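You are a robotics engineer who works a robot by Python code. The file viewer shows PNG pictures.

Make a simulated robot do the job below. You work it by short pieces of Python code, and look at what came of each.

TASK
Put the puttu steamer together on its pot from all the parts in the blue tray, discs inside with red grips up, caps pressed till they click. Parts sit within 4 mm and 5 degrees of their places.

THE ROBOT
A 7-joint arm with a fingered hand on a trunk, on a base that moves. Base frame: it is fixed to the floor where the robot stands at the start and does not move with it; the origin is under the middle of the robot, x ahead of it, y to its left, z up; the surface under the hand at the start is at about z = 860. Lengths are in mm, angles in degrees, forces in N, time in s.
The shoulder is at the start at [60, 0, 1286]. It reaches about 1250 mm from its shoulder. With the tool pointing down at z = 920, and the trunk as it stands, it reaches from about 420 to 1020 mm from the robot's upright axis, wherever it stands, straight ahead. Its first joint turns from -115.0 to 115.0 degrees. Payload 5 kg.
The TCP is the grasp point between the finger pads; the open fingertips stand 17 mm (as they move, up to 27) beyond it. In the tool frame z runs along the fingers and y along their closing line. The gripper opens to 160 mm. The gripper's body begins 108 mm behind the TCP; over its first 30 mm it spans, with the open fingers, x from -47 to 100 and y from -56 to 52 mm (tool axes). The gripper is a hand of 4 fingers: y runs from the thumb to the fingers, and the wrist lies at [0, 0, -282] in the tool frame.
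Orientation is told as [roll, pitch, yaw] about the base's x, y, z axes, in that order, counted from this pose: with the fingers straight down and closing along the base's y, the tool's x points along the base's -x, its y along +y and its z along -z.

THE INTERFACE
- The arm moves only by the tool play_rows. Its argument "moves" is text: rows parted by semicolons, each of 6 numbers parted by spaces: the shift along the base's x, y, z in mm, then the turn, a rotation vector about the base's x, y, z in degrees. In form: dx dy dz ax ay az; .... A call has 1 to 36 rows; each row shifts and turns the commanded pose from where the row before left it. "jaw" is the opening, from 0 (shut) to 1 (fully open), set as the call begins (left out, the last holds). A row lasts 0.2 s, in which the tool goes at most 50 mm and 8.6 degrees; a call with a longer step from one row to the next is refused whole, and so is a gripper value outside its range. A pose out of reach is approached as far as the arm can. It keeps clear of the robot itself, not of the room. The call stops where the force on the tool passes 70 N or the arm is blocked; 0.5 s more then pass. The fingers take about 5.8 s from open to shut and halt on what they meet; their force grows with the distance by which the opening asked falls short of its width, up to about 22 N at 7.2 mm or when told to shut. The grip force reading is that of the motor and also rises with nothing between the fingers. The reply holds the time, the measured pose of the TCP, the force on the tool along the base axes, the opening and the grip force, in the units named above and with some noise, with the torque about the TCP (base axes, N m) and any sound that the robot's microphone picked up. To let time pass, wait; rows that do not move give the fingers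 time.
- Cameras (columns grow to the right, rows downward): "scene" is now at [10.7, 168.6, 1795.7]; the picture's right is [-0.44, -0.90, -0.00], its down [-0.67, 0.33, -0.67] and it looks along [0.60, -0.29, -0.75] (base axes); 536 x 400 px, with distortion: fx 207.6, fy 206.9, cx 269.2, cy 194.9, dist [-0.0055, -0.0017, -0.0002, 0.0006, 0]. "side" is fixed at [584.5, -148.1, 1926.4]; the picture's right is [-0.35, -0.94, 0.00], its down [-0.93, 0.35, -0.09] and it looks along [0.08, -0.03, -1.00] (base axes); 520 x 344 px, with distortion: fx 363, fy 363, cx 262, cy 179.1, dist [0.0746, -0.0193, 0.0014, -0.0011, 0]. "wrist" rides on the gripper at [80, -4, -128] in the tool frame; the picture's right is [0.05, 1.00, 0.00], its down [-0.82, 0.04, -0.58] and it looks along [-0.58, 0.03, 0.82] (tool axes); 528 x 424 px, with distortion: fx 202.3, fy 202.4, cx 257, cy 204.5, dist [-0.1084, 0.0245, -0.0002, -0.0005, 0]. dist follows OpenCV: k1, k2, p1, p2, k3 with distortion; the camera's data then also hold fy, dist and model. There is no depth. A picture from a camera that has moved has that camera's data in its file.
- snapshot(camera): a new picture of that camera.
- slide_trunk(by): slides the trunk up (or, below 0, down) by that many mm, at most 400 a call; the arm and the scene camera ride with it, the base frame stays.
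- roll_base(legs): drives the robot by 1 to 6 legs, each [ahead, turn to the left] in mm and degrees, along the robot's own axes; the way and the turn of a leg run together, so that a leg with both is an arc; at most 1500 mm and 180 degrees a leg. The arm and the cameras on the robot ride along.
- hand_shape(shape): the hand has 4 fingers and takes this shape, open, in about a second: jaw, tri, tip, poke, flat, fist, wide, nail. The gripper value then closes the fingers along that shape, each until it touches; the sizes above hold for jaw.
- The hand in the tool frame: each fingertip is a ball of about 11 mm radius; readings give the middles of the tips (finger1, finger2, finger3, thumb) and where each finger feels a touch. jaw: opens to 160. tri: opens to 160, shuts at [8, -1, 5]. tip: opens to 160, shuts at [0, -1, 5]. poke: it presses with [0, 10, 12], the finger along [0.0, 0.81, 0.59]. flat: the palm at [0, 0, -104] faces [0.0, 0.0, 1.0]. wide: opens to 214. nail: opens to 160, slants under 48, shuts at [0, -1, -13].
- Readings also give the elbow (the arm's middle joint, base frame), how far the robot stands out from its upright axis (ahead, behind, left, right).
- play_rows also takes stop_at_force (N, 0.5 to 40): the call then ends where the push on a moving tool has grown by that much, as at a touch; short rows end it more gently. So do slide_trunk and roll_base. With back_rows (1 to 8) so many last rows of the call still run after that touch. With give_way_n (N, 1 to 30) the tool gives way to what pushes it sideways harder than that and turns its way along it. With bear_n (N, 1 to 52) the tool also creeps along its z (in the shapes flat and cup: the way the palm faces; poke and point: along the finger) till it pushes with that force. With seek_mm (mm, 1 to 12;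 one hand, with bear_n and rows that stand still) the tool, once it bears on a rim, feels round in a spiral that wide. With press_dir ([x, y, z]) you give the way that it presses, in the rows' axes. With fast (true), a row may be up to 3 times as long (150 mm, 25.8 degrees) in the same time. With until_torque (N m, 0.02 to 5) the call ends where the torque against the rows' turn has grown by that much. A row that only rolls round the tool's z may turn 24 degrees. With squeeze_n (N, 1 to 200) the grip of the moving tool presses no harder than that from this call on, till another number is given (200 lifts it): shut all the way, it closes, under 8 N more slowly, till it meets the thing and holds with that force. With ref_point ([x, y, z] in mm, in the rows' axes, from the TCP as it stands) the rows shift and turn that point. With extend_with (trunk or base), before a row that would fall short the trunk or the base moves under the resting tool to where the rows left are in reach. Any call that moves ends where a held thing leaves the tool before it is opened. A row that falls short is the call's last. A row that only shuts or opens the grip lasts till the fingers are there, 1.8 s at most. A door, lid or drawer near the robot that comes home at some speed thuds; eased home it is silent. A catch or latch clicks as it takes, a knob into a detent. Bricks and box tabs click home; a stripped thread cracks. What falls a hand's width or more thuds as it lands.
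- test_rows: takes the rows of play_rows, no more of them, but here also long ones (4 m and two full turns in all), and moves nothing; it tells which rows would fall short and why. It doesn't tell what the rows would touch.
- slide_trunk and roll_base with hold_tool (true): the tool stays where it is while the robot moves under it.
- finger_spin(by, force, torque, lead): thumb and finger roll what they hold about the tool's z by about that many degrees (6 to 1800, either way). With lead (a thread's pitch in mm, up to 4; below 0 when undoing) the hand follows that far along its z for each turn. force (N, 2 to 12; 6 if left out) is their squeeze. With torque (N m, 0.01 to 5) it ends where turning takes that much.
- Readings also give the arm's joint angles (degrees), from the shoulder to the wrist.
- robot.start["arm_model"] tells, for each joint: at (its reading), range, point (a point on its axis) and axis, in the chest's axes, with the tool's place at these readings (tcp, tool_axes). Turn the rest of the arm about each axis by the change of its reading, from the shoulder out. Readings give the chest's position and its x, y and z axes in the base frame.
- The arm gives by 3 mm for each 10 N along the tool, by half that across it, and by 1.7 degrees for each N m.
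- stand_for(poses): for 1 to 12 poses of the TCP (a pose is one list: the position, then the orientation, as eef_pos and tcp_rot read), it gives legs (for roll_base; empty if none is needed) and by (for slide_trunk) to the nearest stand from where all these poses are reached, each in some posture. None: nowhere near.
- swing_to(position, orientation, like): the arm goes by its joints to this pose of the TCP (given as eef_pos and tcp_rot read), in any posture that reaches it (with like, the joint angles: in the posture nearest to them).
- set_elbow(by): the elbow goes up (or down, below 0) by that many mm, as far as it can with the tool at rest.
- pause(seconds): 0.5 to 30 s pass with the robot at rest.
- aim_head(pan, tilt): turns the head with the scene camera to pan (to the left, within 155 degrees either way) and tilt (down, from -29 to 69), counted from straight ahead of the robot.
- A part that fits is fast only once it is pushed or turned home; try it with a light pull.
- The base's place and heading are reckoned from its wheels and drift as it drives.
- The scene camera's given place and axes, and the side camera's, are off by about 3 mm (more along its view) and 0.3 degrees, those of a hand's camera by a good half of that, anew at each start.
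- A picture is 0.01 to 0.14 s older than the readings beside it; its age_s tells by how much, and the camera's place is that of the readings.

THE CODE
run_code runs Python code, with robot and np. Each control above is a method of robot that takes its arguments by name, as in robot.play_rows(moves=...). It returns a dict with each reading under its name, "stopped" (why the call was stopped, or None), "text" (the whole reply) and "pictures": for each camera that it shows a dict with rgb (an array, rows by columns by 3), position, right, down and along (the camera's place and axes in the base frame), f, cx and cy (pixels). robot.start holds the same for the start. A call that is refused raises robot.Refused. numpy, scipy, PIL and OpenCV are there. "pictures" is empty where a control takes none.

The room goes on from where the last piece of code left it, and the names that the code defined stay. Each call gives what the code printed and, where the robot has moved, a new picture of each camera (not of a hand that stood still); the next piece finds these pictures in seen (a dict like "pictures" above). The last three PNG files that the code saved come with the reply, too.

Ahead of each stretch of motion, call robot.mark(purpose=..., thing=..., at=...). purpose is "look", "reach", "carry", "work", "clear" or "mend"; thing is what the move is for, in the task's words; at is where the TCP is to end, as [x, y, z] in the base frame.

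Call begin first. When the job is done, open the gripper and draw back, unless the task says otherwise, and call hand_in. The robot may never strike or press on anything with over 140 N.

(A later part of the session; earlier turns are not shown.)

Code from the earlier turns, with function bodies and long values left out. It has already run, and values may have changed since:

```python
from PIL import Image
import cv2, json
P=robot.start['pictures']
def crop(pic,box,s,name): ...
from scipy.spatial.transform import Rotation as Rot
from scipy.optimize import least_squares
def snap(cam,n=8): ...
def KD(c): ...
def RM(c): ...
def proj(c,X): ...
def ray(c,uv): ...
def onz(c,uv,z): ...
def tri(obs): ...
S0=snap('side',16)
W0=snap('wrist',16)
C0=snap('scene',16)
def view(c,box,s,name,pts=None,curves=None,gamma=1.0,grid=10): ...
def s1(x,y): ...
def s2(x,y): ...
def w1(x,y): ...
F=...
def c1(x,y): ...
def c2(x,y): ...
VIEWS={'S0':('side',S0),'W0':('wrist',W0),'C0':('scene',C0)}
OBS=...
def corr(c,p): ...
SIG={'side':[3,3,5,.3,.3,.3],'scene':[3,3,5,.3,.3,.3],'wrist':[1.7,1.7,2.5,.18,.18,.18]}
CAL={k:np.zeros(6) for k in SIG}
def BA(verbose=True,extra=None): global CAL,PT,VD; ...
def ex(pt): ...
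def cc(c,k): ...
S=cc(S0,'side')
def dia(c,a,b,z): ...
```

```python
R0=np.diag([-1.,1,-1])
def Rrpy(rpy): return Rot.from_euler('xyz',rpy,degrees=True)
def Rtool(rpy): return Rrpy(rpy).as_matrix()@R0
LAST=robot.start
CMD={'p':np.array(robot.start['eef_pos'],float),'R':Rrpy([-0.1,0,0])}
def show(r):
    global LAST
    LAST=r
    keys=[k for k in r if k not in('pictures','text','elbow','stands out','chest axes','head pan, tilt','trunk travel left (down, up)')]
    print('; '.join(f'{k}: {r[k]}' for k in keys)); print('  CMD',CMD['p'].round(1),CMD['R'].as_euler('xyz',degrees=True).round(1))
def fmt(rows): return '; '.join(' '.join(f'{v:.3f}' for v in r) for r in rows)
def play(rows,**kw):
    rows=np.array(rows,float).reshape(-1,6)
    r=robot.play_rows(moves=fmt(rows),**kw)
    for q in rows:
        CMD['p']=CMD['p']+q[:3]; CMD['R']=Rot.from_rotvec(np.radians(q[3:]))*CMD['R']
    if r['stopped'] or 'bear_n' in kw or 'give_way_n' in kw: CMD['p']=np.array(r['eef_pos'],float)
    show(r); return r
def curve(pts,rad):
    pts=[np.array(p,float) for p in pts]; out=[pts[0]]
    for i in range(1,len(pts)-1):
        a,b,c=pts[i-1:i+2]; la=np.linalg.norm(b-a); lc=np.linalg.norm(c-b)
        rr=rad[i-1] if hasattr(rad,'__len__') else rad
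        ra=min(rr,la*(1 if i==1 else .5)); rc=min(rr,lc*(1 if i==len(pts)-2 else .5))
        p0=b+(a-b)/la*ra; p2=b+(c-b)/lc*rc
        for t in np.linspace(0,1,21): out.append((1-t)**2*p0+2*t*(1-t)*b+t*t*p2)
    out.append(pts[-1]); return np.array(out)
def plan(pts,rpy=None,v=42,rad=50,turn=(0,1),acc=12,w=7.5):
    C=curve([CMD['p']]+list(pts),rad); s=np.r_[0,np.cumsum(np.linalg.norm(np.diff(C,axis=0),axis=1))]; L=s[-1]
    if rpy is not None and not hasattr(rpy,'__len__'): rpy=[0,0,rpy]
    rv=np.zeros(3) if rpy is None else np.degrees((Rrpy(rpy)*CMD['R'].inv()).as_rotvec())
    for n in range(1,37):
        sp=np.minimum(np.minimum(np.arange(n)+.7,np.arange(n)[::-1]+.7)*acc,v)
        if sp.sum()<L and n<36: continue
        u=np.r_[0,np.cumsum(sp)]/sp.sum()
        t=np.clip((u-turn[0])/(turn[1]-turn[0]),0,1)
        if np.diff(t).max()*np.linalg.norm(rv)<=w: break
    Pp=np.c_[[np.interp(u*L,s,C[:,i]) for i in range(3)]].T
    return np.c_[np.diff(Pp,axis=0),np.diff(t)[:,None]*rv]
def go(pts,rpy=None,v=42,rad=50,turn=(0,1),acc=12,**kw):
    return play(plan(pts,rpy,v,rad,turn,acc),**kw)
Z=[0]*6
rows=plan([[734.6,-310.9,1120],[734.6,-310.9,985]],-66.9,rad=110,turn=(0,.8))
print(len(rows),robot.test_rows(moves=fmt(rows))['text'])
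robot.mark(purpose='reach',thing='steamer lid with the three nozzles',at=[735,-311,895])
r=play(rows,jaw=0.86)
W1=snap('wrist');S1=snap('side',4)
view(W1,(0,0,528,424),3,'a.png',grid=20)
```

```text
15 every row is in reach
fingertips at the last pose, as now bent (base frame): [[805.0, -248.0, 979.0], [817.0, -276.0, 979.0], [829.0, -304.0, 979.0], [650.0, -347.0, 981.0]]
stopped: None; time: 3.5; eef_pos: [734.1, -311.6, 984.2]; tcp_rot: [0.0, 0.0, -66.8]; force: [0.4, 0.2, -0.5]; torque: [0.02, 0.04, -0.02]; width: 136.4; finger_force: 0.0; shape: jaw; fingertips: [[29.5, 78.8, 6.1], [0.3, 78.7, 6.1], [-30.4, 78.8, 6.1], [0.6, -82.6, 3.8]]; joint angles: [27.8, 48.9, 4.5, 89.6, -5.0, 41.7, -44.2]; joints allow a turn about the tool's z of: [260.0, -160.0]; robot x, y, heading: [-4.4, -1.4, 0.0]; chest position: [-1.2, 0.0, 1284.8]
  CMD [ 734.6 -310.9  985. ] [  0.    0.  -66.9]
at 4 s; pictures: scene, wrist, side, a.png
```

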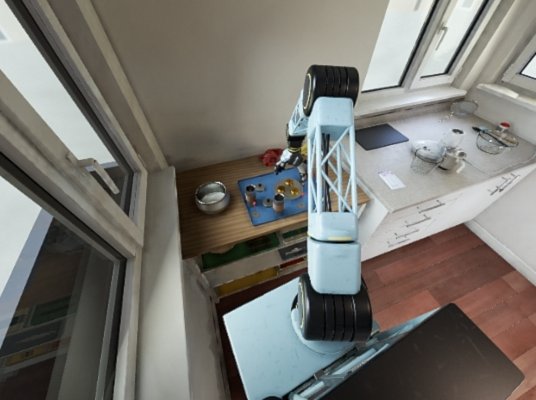

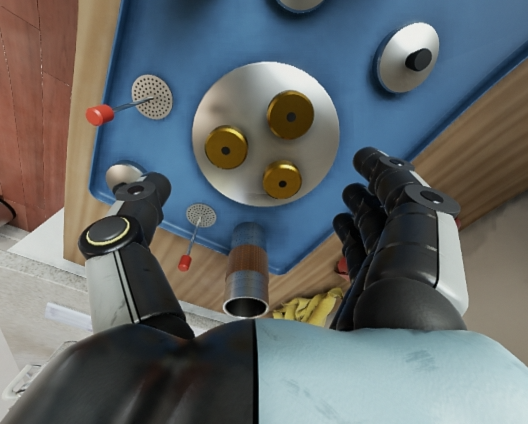

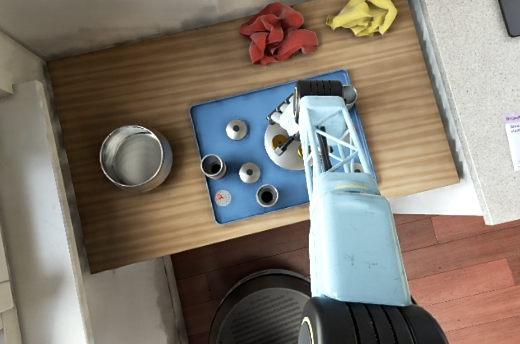

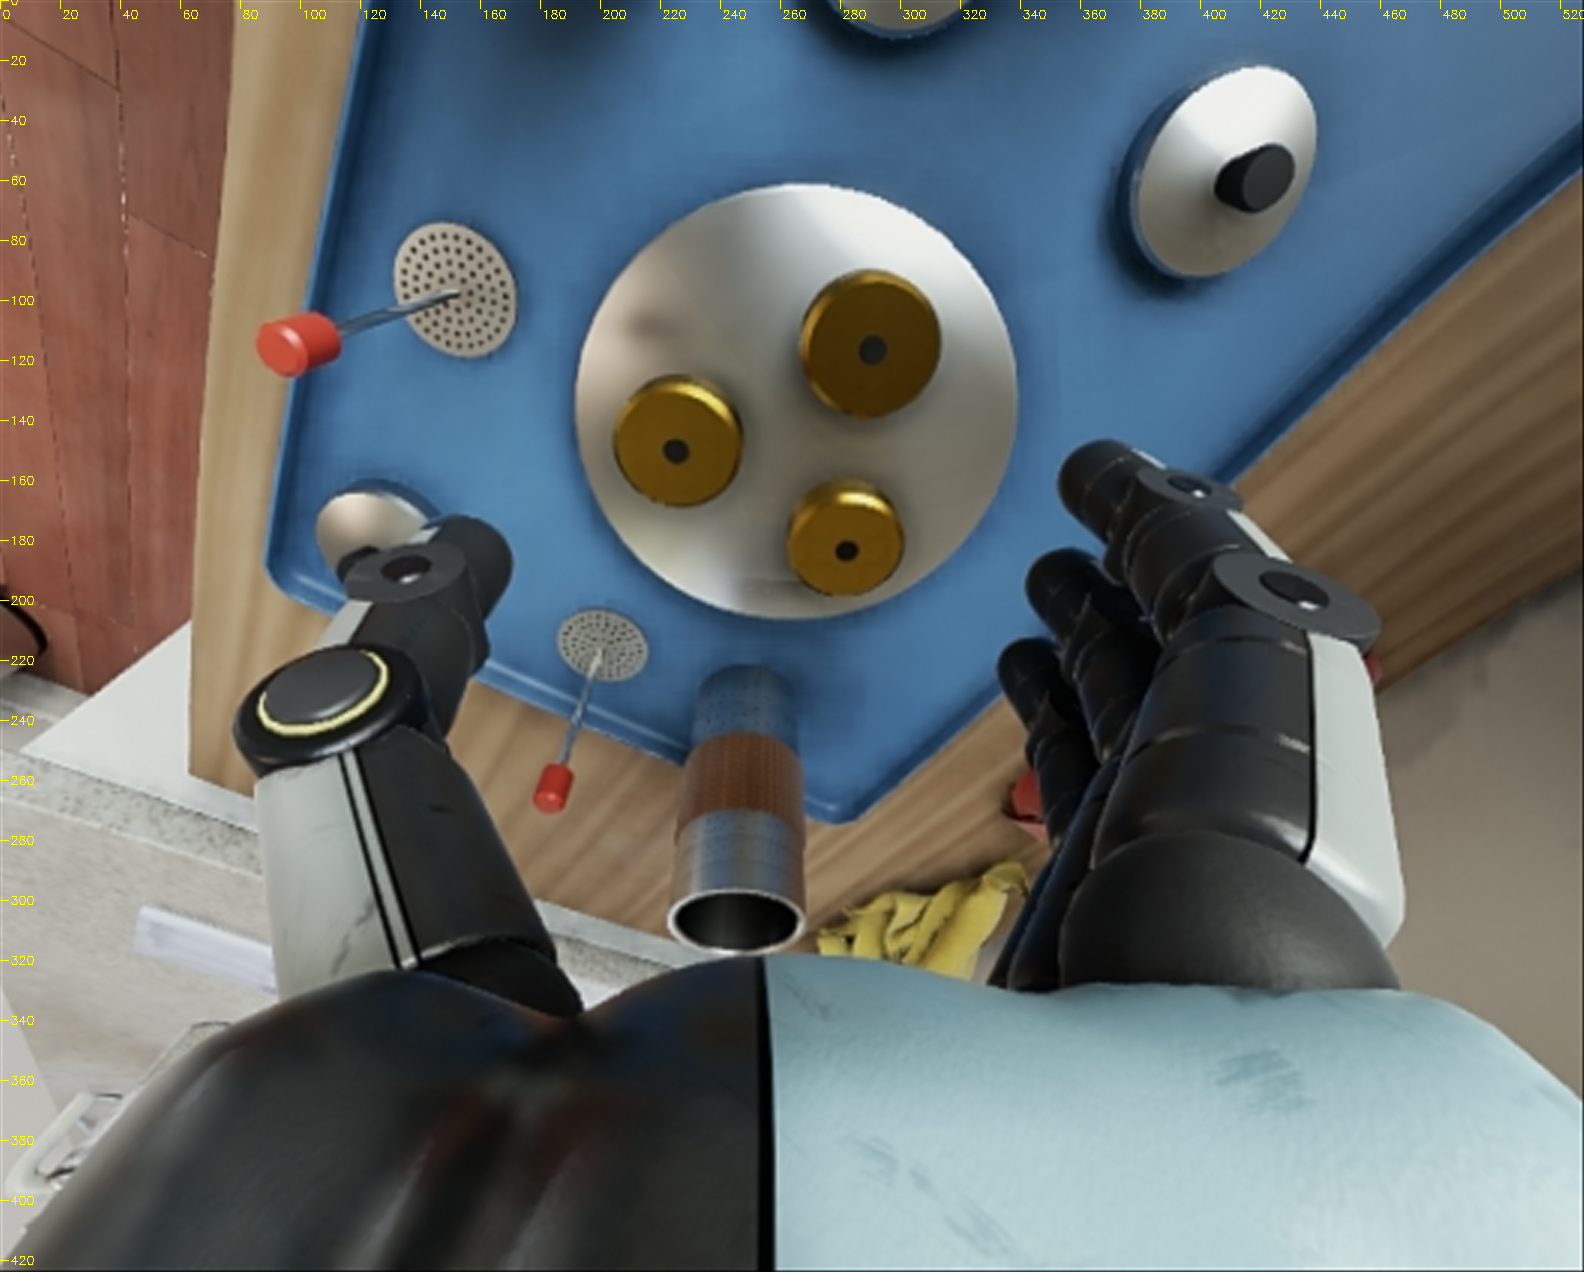

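```python
ps=[robot.snapshot(camera='wrist')['pictures']['wrist'] for i in range(4)]
for p in ps: print(p['position'],p['right'],p['along'])
print(seen['wrist']['position'],seen['wrist']['along'])
view(W1,(185,55,345,215),9,'a.png')
view(W1,(75,60,185,135),12,'b.png')
view(W1,(165,195,285,325),10,'c.png')
```

```text
[ 699.8 -238.8 1114.6] [8.984e-01 4.392e-01 8.000e-04] [ 0.2548 -0.5196 -0.8156]
[ 699.8 -238.8 1114.6] [8.984e-01 4.392e-01 8.000e-04] [ 0.2548 -0.5196 -0.8156]
[ 699.8 -238.8 1114.6] [8.984e-01 4.392e-01 8.000e-04] [ 0.2548 -0.5196 -0.8156]
[ 699.8 -238.8 1114.6] [8.984e-01 4.392e-01 8.000e-04] [ 0.2548 -0.5196 -0.8156]
[ 699.8 -238.8 1114.6] [ 0.2548 -0.5196 -0.8156]
at 4 s; pictures: a.png, b.png, c.png
```

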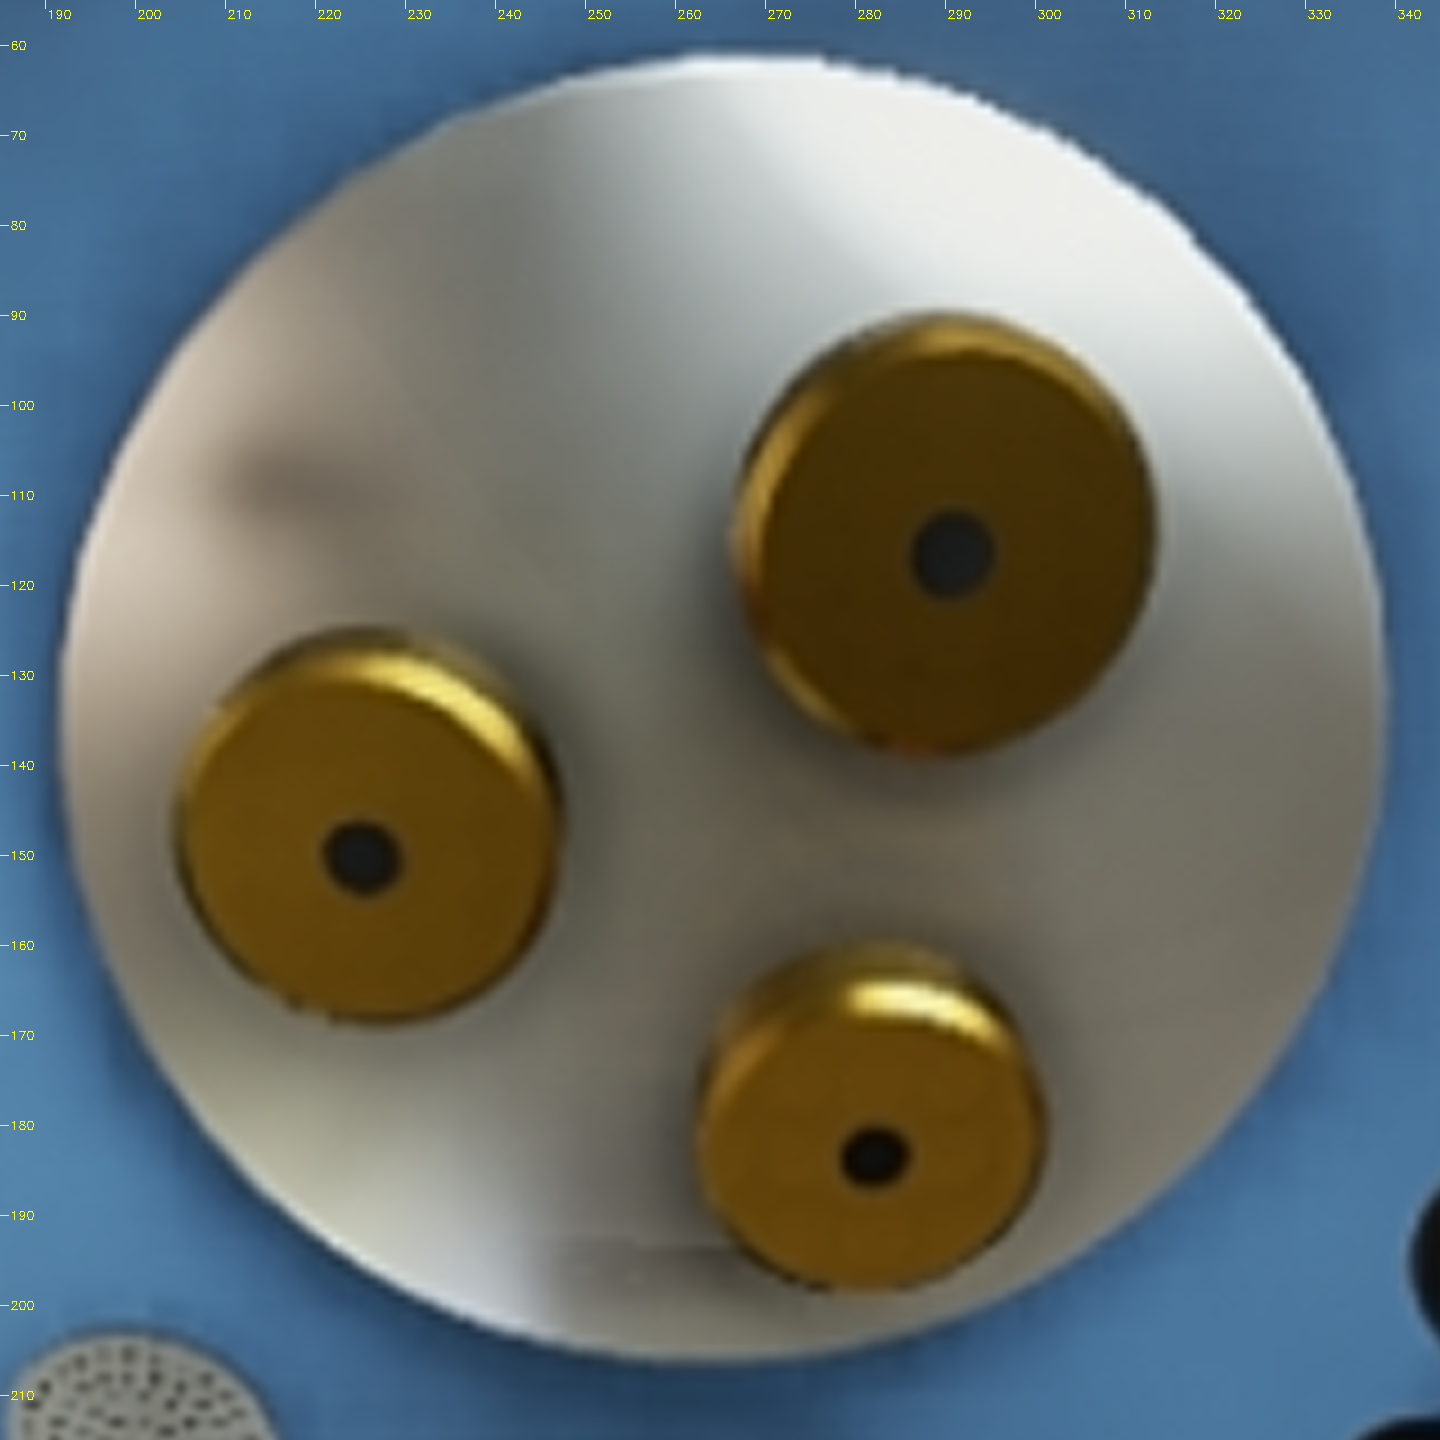

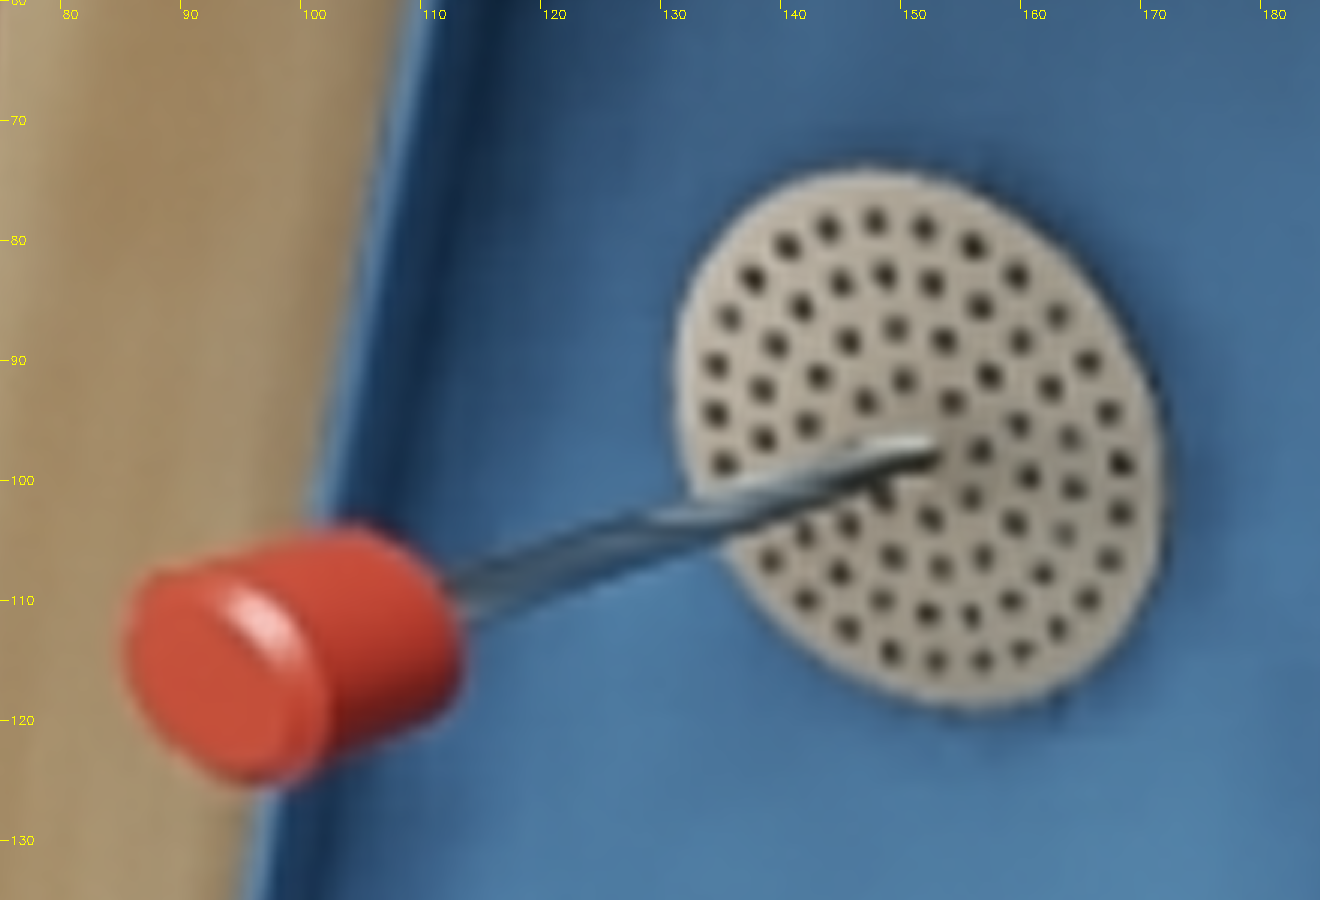

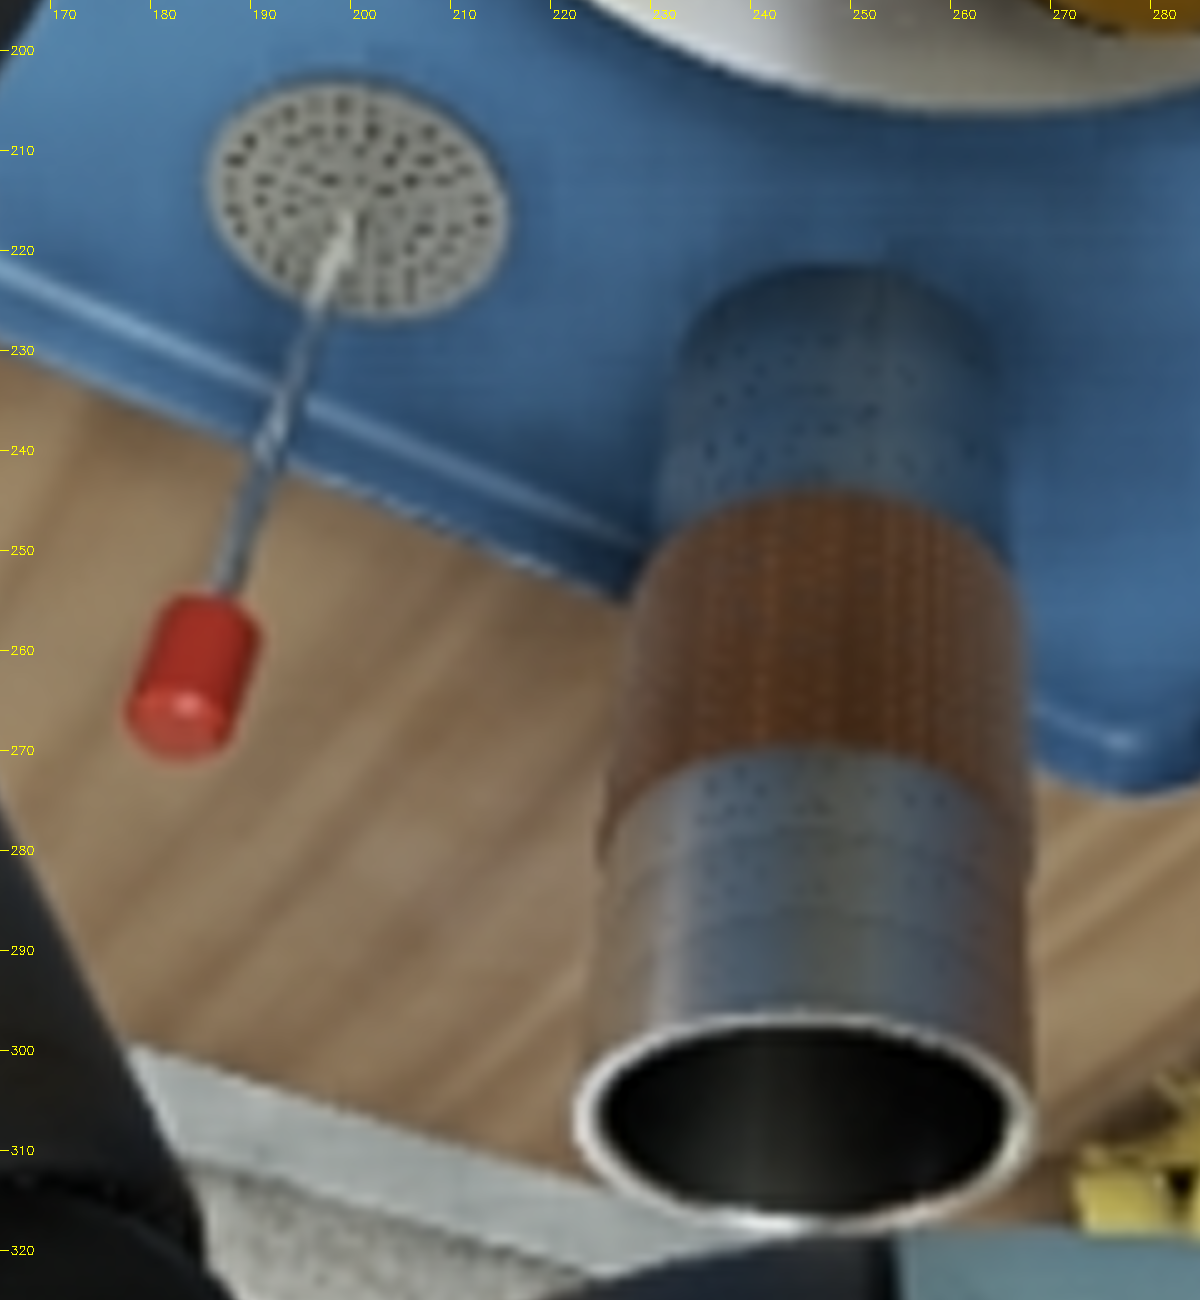

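```python
from scipy.ndimage import map_coordinates, gaussian_filter1d
def circ(X,r,n=72,a=(0,360),ax=None):
    t=np.radians(np.linspace(a[0],a[1],n,endpoint=False))
    e1,e2=np.array([1.,0,0]),np.array([0,1.,0])
    if ax is not None:
        ax=np.array(ax,float)/np.linalg.norm(ax); e1=e1-ax*(ax@e1); e1/=np.linalg.norm(e1); e2=np.cross(ax,e1)
    return np.array(X,float)+r*(np.cos(t)[:,None]*e1+np.sin(t)[:,None]*e2)
def edges(c,cur,w=2.5,mode='col',closed=False,ctr=None):
    q=proj(c,cur); tg=np.gradient(q,axis=0); nn=np.c_[tg[:,1],-tg[:,0]]; nn/=np.linalg.norm(nn,axis=1)[:,None]
    if ctr is not None and ((q-proj(c,ctr))*nn).sum()<0: nn=-nn
    s=np.arange(-w-1,w+1.01,.1); img=c['rgbf'] if 'rgbf' in c else c['rgb'].astype(float)
    xy=q[:,None,:]+s[None,:,None]*nn[:,None,:]
    v=np.stack([map_coordinates(img[...,k],[xy[...,1],xy[...,0]],order=1,mode='nearest') for k in range(3)],-1)
    g=gaussian_filter1d(v,5,axis=1,order=1)*10
    if mode=='col': m=np.linalg.norm(g,axis=2)
    elif mode=='up': m=g.sum(2)
    elif mode=='dn': m=-g.sum(2)
    else: m=g@np.array(mode,float)
    m=m[:,10:-10]; i=m.argmax(1); ok=(i>0)&(i<m.shape[1]-1)&(m.max(1)>5)
    H,Wd=img.shape[:2]; ok&=(q[:,0]>w+1)&(q[:,0]<Wd-w-2)&(q[:,1]>w+1)&(q[:,1]<H-w-2)
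    return xy[np.arange(len(q)),i+10][ok]
def fitc(c,X,r,w=2.5,mode='col',a=(0,360),free='xyr',it=3,ax=None,mask=None):
    X=np.array(X,float)
    arcs=a if hasattr(a[0],'__len__') else [a]
    for k in range(it):
        E=np.vstack([edges(c,circ(X,r,max(12,int((b[1]-b[0])/3)),b,ax),w if k<it-1 else min(w,1.3),mode,ctr=X) for b in arcs])
        if mask is not None: E=E[mask(E)]
        d=ray(c,E); n=np.array([0,0,1.]) if ax is None else np.array(ax)
        def un(p):
            Y=X.copy(); rr=r
            for ch,v in zip(free,p):
                if ch=='r': rr=r+v
                else: Y['xyz'.index(ch)]+=v
            return Y,rr
        def f(p):
            Y,rr=un(p); Q=c['position']+d*(((Y-c['position'])@n)/(d@n))[:,None]
            return np.linalg.norm(Q-Y,axis=1)-rr
        s=least_squares(f,np.zeros(len(free)),loss='cauchy',f_scale=.3*np.linalg.norm(X-c['position'])/c['f'])
        X,r=un(s.x)
    return X.round(2),round(float(r),2),round(float(np.median(np.abs(s.fun))),2),len(E)
VIEWS['W1']=('wrist',W1)
W=cc(W1,'wrist');Wa=cc(W0,'wrist');S=cc(S0,'side')
def setobs(n,v,uv,s):
    global OBS
    OBS=[o for o in OBS if not(o[0]==n and o[1]==v)]+[(n,v,np.array(uv,float),s)]
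for n,uv in (('n1',(874,1157)),('n2',(952,555)),('n3',(362,858))):
    X=onz(W,np.array(uv)/9+[185,55],PT[n][2]); f=fitc(W,X,4.5,mode='up'); print(n,f,PT[n].round(1)); setobs(n,'W1',proj(W,f[0])[0],.12)
    for v,c in (('W0',Wa),('S0',S)):
        f=fitc(c,PT[n],4.5,w=1.2,mode='up'); print('  ',v,f); setobs(n,v,proj(c,f[0])[0],.12)
for n in ('discA','discB','discC'):
    for v,c in (('W1',W),('W0',Wa),('S0',S)):
        if n=='discC' and v!='S0': continue
        f=fitc(c,PT[n],23.5,mode=[-1,0,.6]); print(n,v,f); setobs(n,v,proj(c,f[0])[0],.2)
for v,c in (('W1',W),('W0',Wa),('S0',S)):
    f=fitc(c,PT['tubeA'],24.5,mode='up',w=2); print('tubeA',v,f); setobs('tubeA',v,proj(c,f[0])[0],.2)
    f=fitc(c,[745,-306.5,878],89.5,mode=[-1,0,.6]); print('lid',v,f); setobs('lid',v,proj(c,f[0])[0],.25)
setobs('gripB','W1',np.array([212,688])/12+[75,60],.4); setobs('gripA','W1',np.array([180,732])/10+[165,195],.4)
setobs('knobB','W1',np.array([1268,177])/3,.5)
BA(extra=ex)
```

```text
n1 (array([ 781.69, -335.8 ,  897.83]), 4.68, 0.12, 120) [ 781.7 -333.9  897.8]
   W0 (array([ 781.61, -334.16,  897.83]), 4.68, 0.29, 120)
   S0 (array([ 781.61, -333.5 ,  897.83]), 4.5, 0.28, 120)
n2 (array([ 750.37, -263.28,  897.83]), 4.83, 0.1, 120) [ 750.3 -261.1  897.8]
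   W0 (array([ 750.26, -261.27,  897.83]), 4.02, 0.29, 120)
   S0 (array([ 749.75, -261.23,  897.83]), 4.6, 0.28, 120)
n3 (array([ 703.24, -326.61,  897.83]), 4.79, 0.11, 120) [ 702.8 -324.5  897.8]
   W0 (array([ 702.85, -324.9 ,  897.83]), 4.37, 0.02, 120)
   S0 (array([ 702.4 , -324.18,  897.83]), 4.37, 0.27, 120)
discA W1 (array([ 706.82, -454.48,  868.6 ]), 23.75, 0.16, 120)
discA W0 (array([ 707.29, -452.37,  868.6 ]), 23.05, 0.29, 120)
discA S0 (array([ 706.4, -452.8,  868.6]), 23.03, 0.29, 109)
discB W1 (array([ 604.3 , -315.09,  868.62]), 23.66, 0.11, 120)
discB W0 (array([ 603.86, -312.46,  868.62]), 23.67, 0.23, 119)
discB S0 (array([ 602.95, -312.2 ,  868.62]), 23.58, 0.29, 120)
discC S0 (array([659.28, -51.48, 868.58]), 23.65, 0.29, 120)
tubeA W1 (array([ 790.93, -457.8 ,  995.29]), 24.32, 0.34, 120)
lid W1 (array([ 745.61, -309.21,  878.  ]), 88.72, 0.15, 120)
tubeA W0 (array([ 791.2 , -456.4 ,  995.29]), 23.68, 0.37, 120)
lid W0 (array([ 745.51, -306.31,  878.  ]), 89.09, 0.28, 117)
tubeA S0 (array([ 790.83, -455.95,  995.29]), 24.26, 0.26, 120)
lid S0 (array([ 744.6, -306.7,  878. ]), 89.15, 0.3, 120)
cost 36.14974499198265 76
side [2.1  0.67 0.38 0.23 0.17 0.09] [2.25 2.28 2.81 0.13 0.13 0.14]
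scene [-1.51  0.51 -0.51  0.2   0.25 -0.19] [2.6  2.62 3.7  0.14 0.13 0.19]
wrist [-1.15 -0.86 -1.65  0.07  0.03 -0.1 ] [0.95 1.34 1.66 0.09 0.11 0.13]
capA [ 591.8 -437.4  876.2] [0.8 0.7 2.6]
discA [ 705.2 -453.5  868.6] [0.6 0.6 2.2]
discB [ 602.2 -313.8  868.5] [0.8 0.8 2.2]
discC [658.7 -52.3 868.5] [1.2 1.4 2.2]
gripA [ 705.2 -453.4  968.3] [0.7 0.6 2.1]
gripB [ 602.1 -313.9  968.2] [0.8 0.8 2.1]
gripC [658.8 -52.2 968.3] [1.2 1.4 2.1]
knobA [ 591.9 -437.4  899.5] [0.8 0.7 2.3]
knobB [ 831.7 -158.6  899.4] [1.2 1.2 2.3]
knobC [ 699.1 -150.8  899.5] [1.1 1.2 2.3]
lid [ 743.8 -308.   878.4] [0.8 0.8 2.5]
n1 [ 780.5 -335.2  897. ] [0.8 0.8 2.2]
n2 [ 749.1 -262.3  897.1] [0.8 0.9 2.2]
n3 [ 701.6 -325.9  897. ] [0.7 0.7 2.2]
pot [844.5 130.3 952.3] [2.5 2.4 5.6]
tubeA [ 789.6 -457.8  995. ] [0.7 0.7 2.1]
tubeB [ 615.8 -172.3  995. ] [1.  1.1 2.1]
tubeC [740.1 -65.8 995. ] [1.2 1.3 2.1]
at 4 s; pictures: none, as the robot has not moved
```

```python
W=cc(W1,'wrist');Wa=cc(W0,'wrist');S=cc(S0,'side')
def at(n,z): return np.r_[PT[n][:2],z]
cu=[circ(at(n,z),r,60) for n in('n1','n2','n3') for z,r in((897,21),(879,23.5))]+[circ(PT['lid'],89,120)]
view(W,(185,55,345,215),8,'a.png',curves=cu)
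view(Wa,(245,175,330,245),14,'b.png',curves=cu)
cu=[circ(at('tubeA',z),r,60) for z,r in((995,28),(995,24.5),(866,28),(910,29.5),(953,29.5))]+[circ(at('discA',z),r,30) for z,r in((968.3,7),(952,7),(868.5,23.5))]
view(W,(165,195,285,325),10,'c.png',curves=cu)
```

```text
at 4 s; pictures: a.png, b.png, c.png
```

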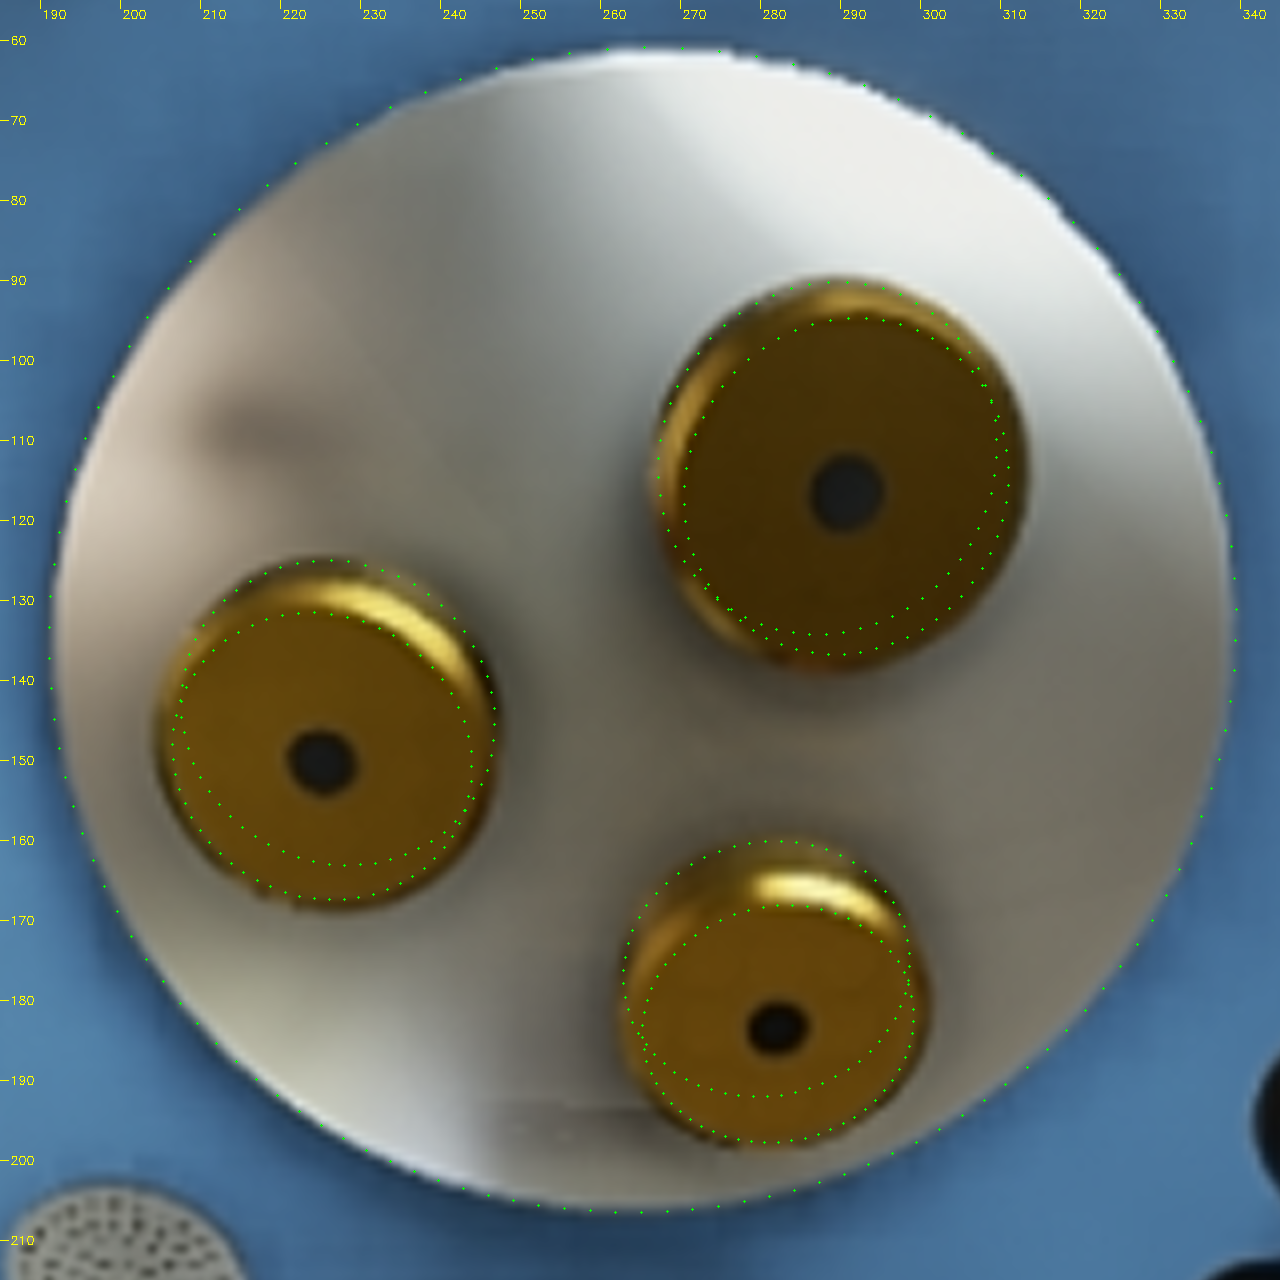

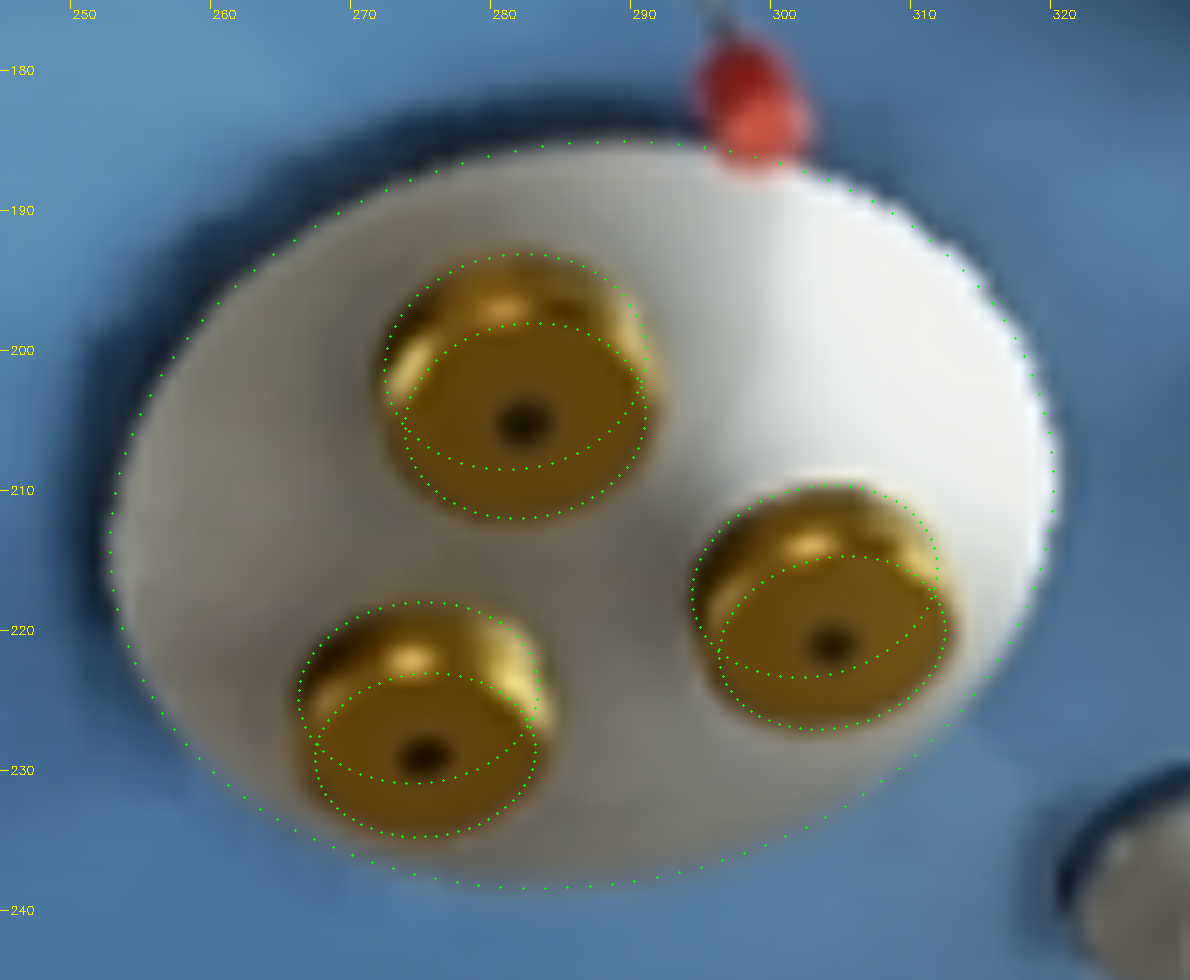

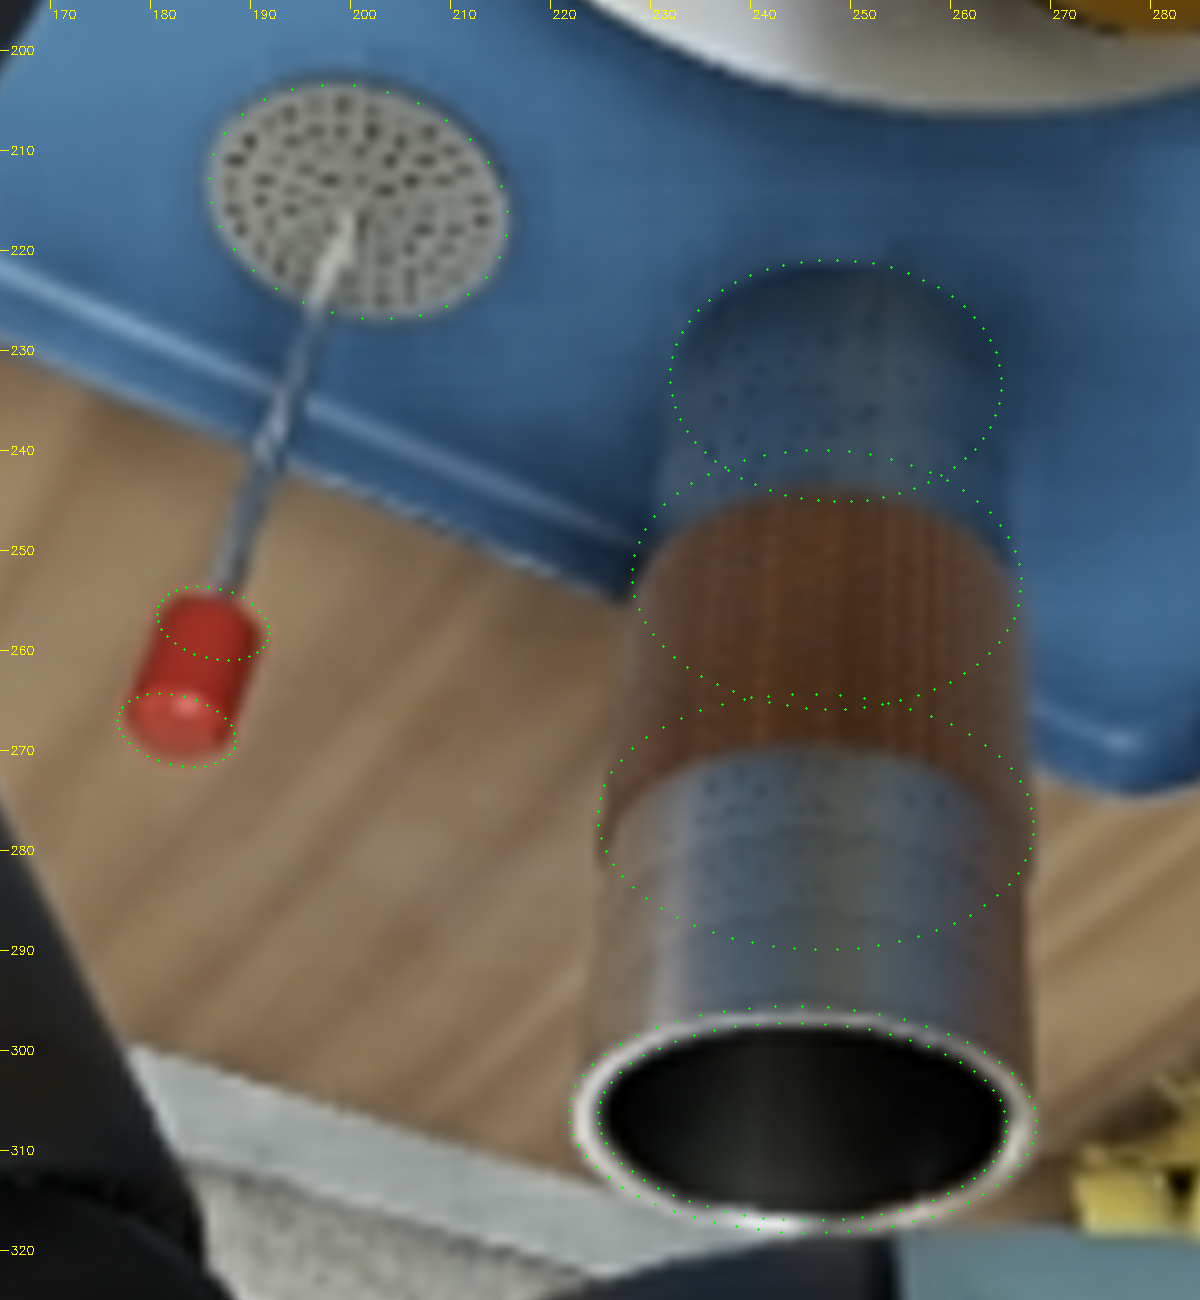

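```python
L=(PT['n1']+PT['n2']+PT['n3'])/3
yv=Rtool([0,0,-66.9])[:,1]
g=L-11.2*yv; print(L,g)
r=go([[g[0]+.3,g[1]+.5,900.5]],v=25,acc=9)
r=play([[0,0,-1,0,0,0]]*9,stop_at_force=2.5)
print(r['text'])
```

```text
[ 743.73312922 -307.82231079  897.02766044] [ 733.43112845 -312.21648649  897.02766044]
stopped: None; time: 5.2; eef_pos: [733.8, -310.9, 901.5]; tcp_rot: [0.1, 0.0, -66.8]; force: [0.5, 0.5, 0.5]; torque: [-0.01, -0.02, 0.0]; width: 136.4; finger_force: 0.1; shape: jaw; fingertips: [[29.5, 78.8, 6.1], [0.3, 78.7, 6.1], [-30.4, 78.8, 6.1], [0.6, -82.6, 3.8]]; joint angles: [27.5, 55.9, 4.0, 88.4, -5.6, 35.8, -43.9]; joints allow a turn about the tool's z of: [260.0, -160.0]; robot x, y, heading: [-4.4, -1.4, 0.0]; chest position: [-1.2, 0.0, 1284.8]
  CMD [ 733.7 -311.7  900.5] [  0.    0.  -66.9]
stopped: stopped in row 8: the force on the tool changed by as much as was asked; the commanded pose now lies on the row's line, as far along as the tool got; time: 7.2; eef_pos: [733.6, -311.9, 894.6]; tcp_rot: [0.1, 0.0, -66.8]; force: [-0.8, 0.1, 0.5]; torque: [0.02, -0.02, 0.02]; width: 136.4; finger_force: 0.1; shape: jaw; fingertips: [[29.5, 78.8, 6.1], [0.3, 78.7, 6.1], [-30.4, 78.8, 6.1], [0.6, -82.6, 3.8]]; touch: [[31.6, 86.1, 17.5], None, None, None]; joint angles: [27.5, 56.5, 4.0, 88.1, -5.6, 35.5, -43.9]; joints allow a turn about the tool's z of: [260.0, -160.0]; robot x, y, heading: [-4.4, -1.4, 0.0]; chest position: [-1.1, 0.0, 1284.8]; stopped in row 8: the force on the tool changed by as much as was asked; the commanded pose now lies on the row's line, as far along as the tool got
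  CMD [ 733.6 -311.9  894.6] [  0.    0.  -66.9]
time: 7.2
eef_pos: [733.6, -311.9, 894.6]
tcp_rot: [0.1, 0.0, -66.8]
force: [-0.8, 0.1, 0.5]
torque: [0.02, -0.02, 0.02]
width: 136.4
finger_force: 0.1
shape: jaw
fingertips: [[29.5, 78.8, 6.1], [0.3, 78.7, 6.1], [-30.4, 78.8, 6.1], [0.6, -82.6, 3.8]]
touch: [[31.6, 86.1, 17.5], -, -, -]
joint angles: [27.5, 56.5, 4.0, 88.1, -5.6, 35.5, -43.9]
elbow: [455.0, -202.2, 1525.1]
joints allow a turn about the tool's z of: [260.0, -160.0]
trunk travel left (down, up): [-641.0, 349.0]
robot x, y, heading: [-4.4, -1.4, 0.0]
stands out: [840.0, 310.0, 350.0, 372.0]
chest position: [-1.1, 0.0, 1284.8]
chest axes: [[1.0, 0.0, -0.0001], [0.0, 1.0, 0.0001], [0.0001, -0.0001, 1.0]]
head pan, tilt: [-26.0, 48.2]
stopped in row 8: the force on the tool changed by as much as was asked; the commanded pose now lies on the row's line, as far along as the tool got
at 7 s; pictures: scene, wrist, side
```

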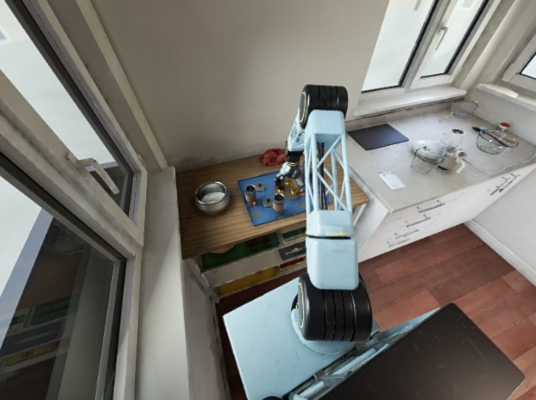

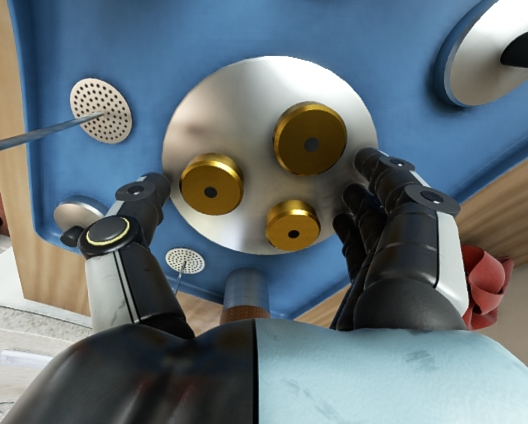

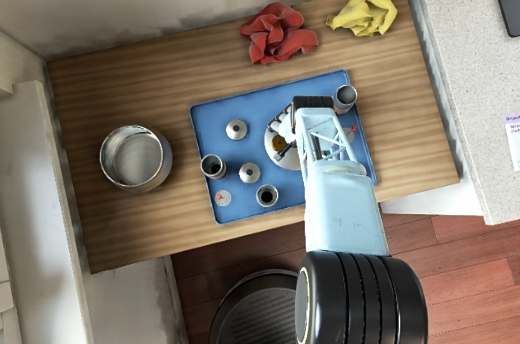

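```python
W2=snap('wrist'); VIEWS['W2']=('wrist',W2); W=cc(W2,'wrist')
for n,uv in (('n1',(293,233)),('n2',(311,144)),('n3',(210,191))):
    X=onz(W,uv,PT[n][2]); f=fitc(W,X,4.5,mode='up'); print(n,f,PT[n].round(1)); setobs(n,'W2',proj(W,f[0])[0],.15)
for n in ('discA','discB'):
    f=fitc(W,PT[n],23.5,mode=[-1,0,.6]); print(n,f); setobs(n,'W2',proj(W,f[0])[0],.2)
ex0=ex
def ex(pt): return ex0(pt)+[(pt['lid'][2]-877)/.8]
BA(extra=ex)
r=play([[0,0,.4,0,0,0]]+[Z]*6,jaw=0.62)
```

```text
n1 (array([ 779.87, -335.77,  897.01]), 4.91, 0.09, 120) [ 780.5 -335.2  897. ]
n2 (array([ 748.65, -263.07,  897.06]), 4.91, 0.07, 93) [ 749.1 -262.3  897.1]
n3 (array([ 701.35, -326.45,  897.02]), 4.86, 0.07, 120) [ 701.6 -325.9  897. ]
discA (array([ 704.68, -454.01,  868.57]), 23.99, 0.17, 120)
discB (array([ 602.28, -314.58,  868.48]), 23.76, 0.07, 120)
cost 41.4694818917478 87
side [2.01 0.84 0.01 0.24 0.17 0.08] [2.24 2.28 2.47 0.13 0.12 0.14]
scene [-1.59  0.71 -1.18  0.23  0.24 -0.19] [2.6  2.6  3.55 0.14 0.13 0.19]
wrist [-0.87 -1.66 -1.54  0.07  0.07 -0.08] [0.89 0.91 1.12 0.08 0.11 0.13]
capA [ 591.5 -437.5  875.1] [0.7 0.7 1.9]
discA [ 704.8 -453.7  867.6] [0.6 0.6 1.2]
discB [ 601.9 -313.9  867.5] [0.7 0.7 1.2]
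discC [658.4 -51.9 867.6] [1.2 1.2 1.2]
gripA [ 704.9 -453.6  967.4] [0.6 0.6 1.2]
gripB [ 601.7 -313.8  967.3] [0.7 0.7 1.2]
gripC [658.5 -51.9 967.4] [1.2 1.2 1.2]
knobA [ 591.5 -437.5  898.3] [0.7 0.7 1.4]
knobB [ 831.7 -158.3  898.3] [1.1 1.  1.4]
knobC [ 698.9 -150.6  898.4] [1.1 1.  1.4]
lid [ 743.7 -308.   877.1] [0.8 0.8 0.8]
n1 [ 780.4 -335.3  895.9] [0.7 0.7 1.1]
n2 [ 748.9 -262.2  895.9] [0.8 0.8 1.2]
n3 [ 701.4 -325.9  895.9] [0.7 0.7 1.1]
pot [844.5 130.8 951.4] [2.4 2.1 5.3]
tubeA [ 789.5 -457.9  994.2] [0.7 0.7 1.2]
tubeB [ 615.4 -172.1  994.2] [1.  1.  1.2]
tubeC [739.9 -65.5 994.2] [1.2 1.2 1.2]
stopped: None; time: 10.0; eef_pos: [733.8, -312.0, 894.8]; tcp_rot: [0.6, 0.0, -66.9]; force: [-1.1, 0.8, 1.4]; mean force: [-0.42, -0.13, 2.88]; torque: [0.14, -0.32, 0.0]; width: 102.6; finger_force: 9.6; shape: jaw; fingertips: [[30.0, 63.1, 5.8], [-1.2, 55.4, 6.3], [-29.7, 64.4, 4.9], [0.5, -71.3, 4.0]]; touch: [[33.4, 54.4, 6.2], [-0.1, 58.5, 18.4], [-33.5, 57.5, 6.4], [-0.1, -60.6, 2.7]]; joint angles: [27.9, 56.3, 4.3, 88.4, -5.4, 35.1, -44.2]; joints allow a turn about the tool's z of: [260.0, -160.0]; robot x, y, heading: [-4.4, -1.4, 0.0]; chest position: [-1.2, 0.0, 1284.8]
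  CMD [ 733.6 -311.9  895. ] [  0.    0.  -66.9]
at 10 s; pictures: scene, wrist, side
```

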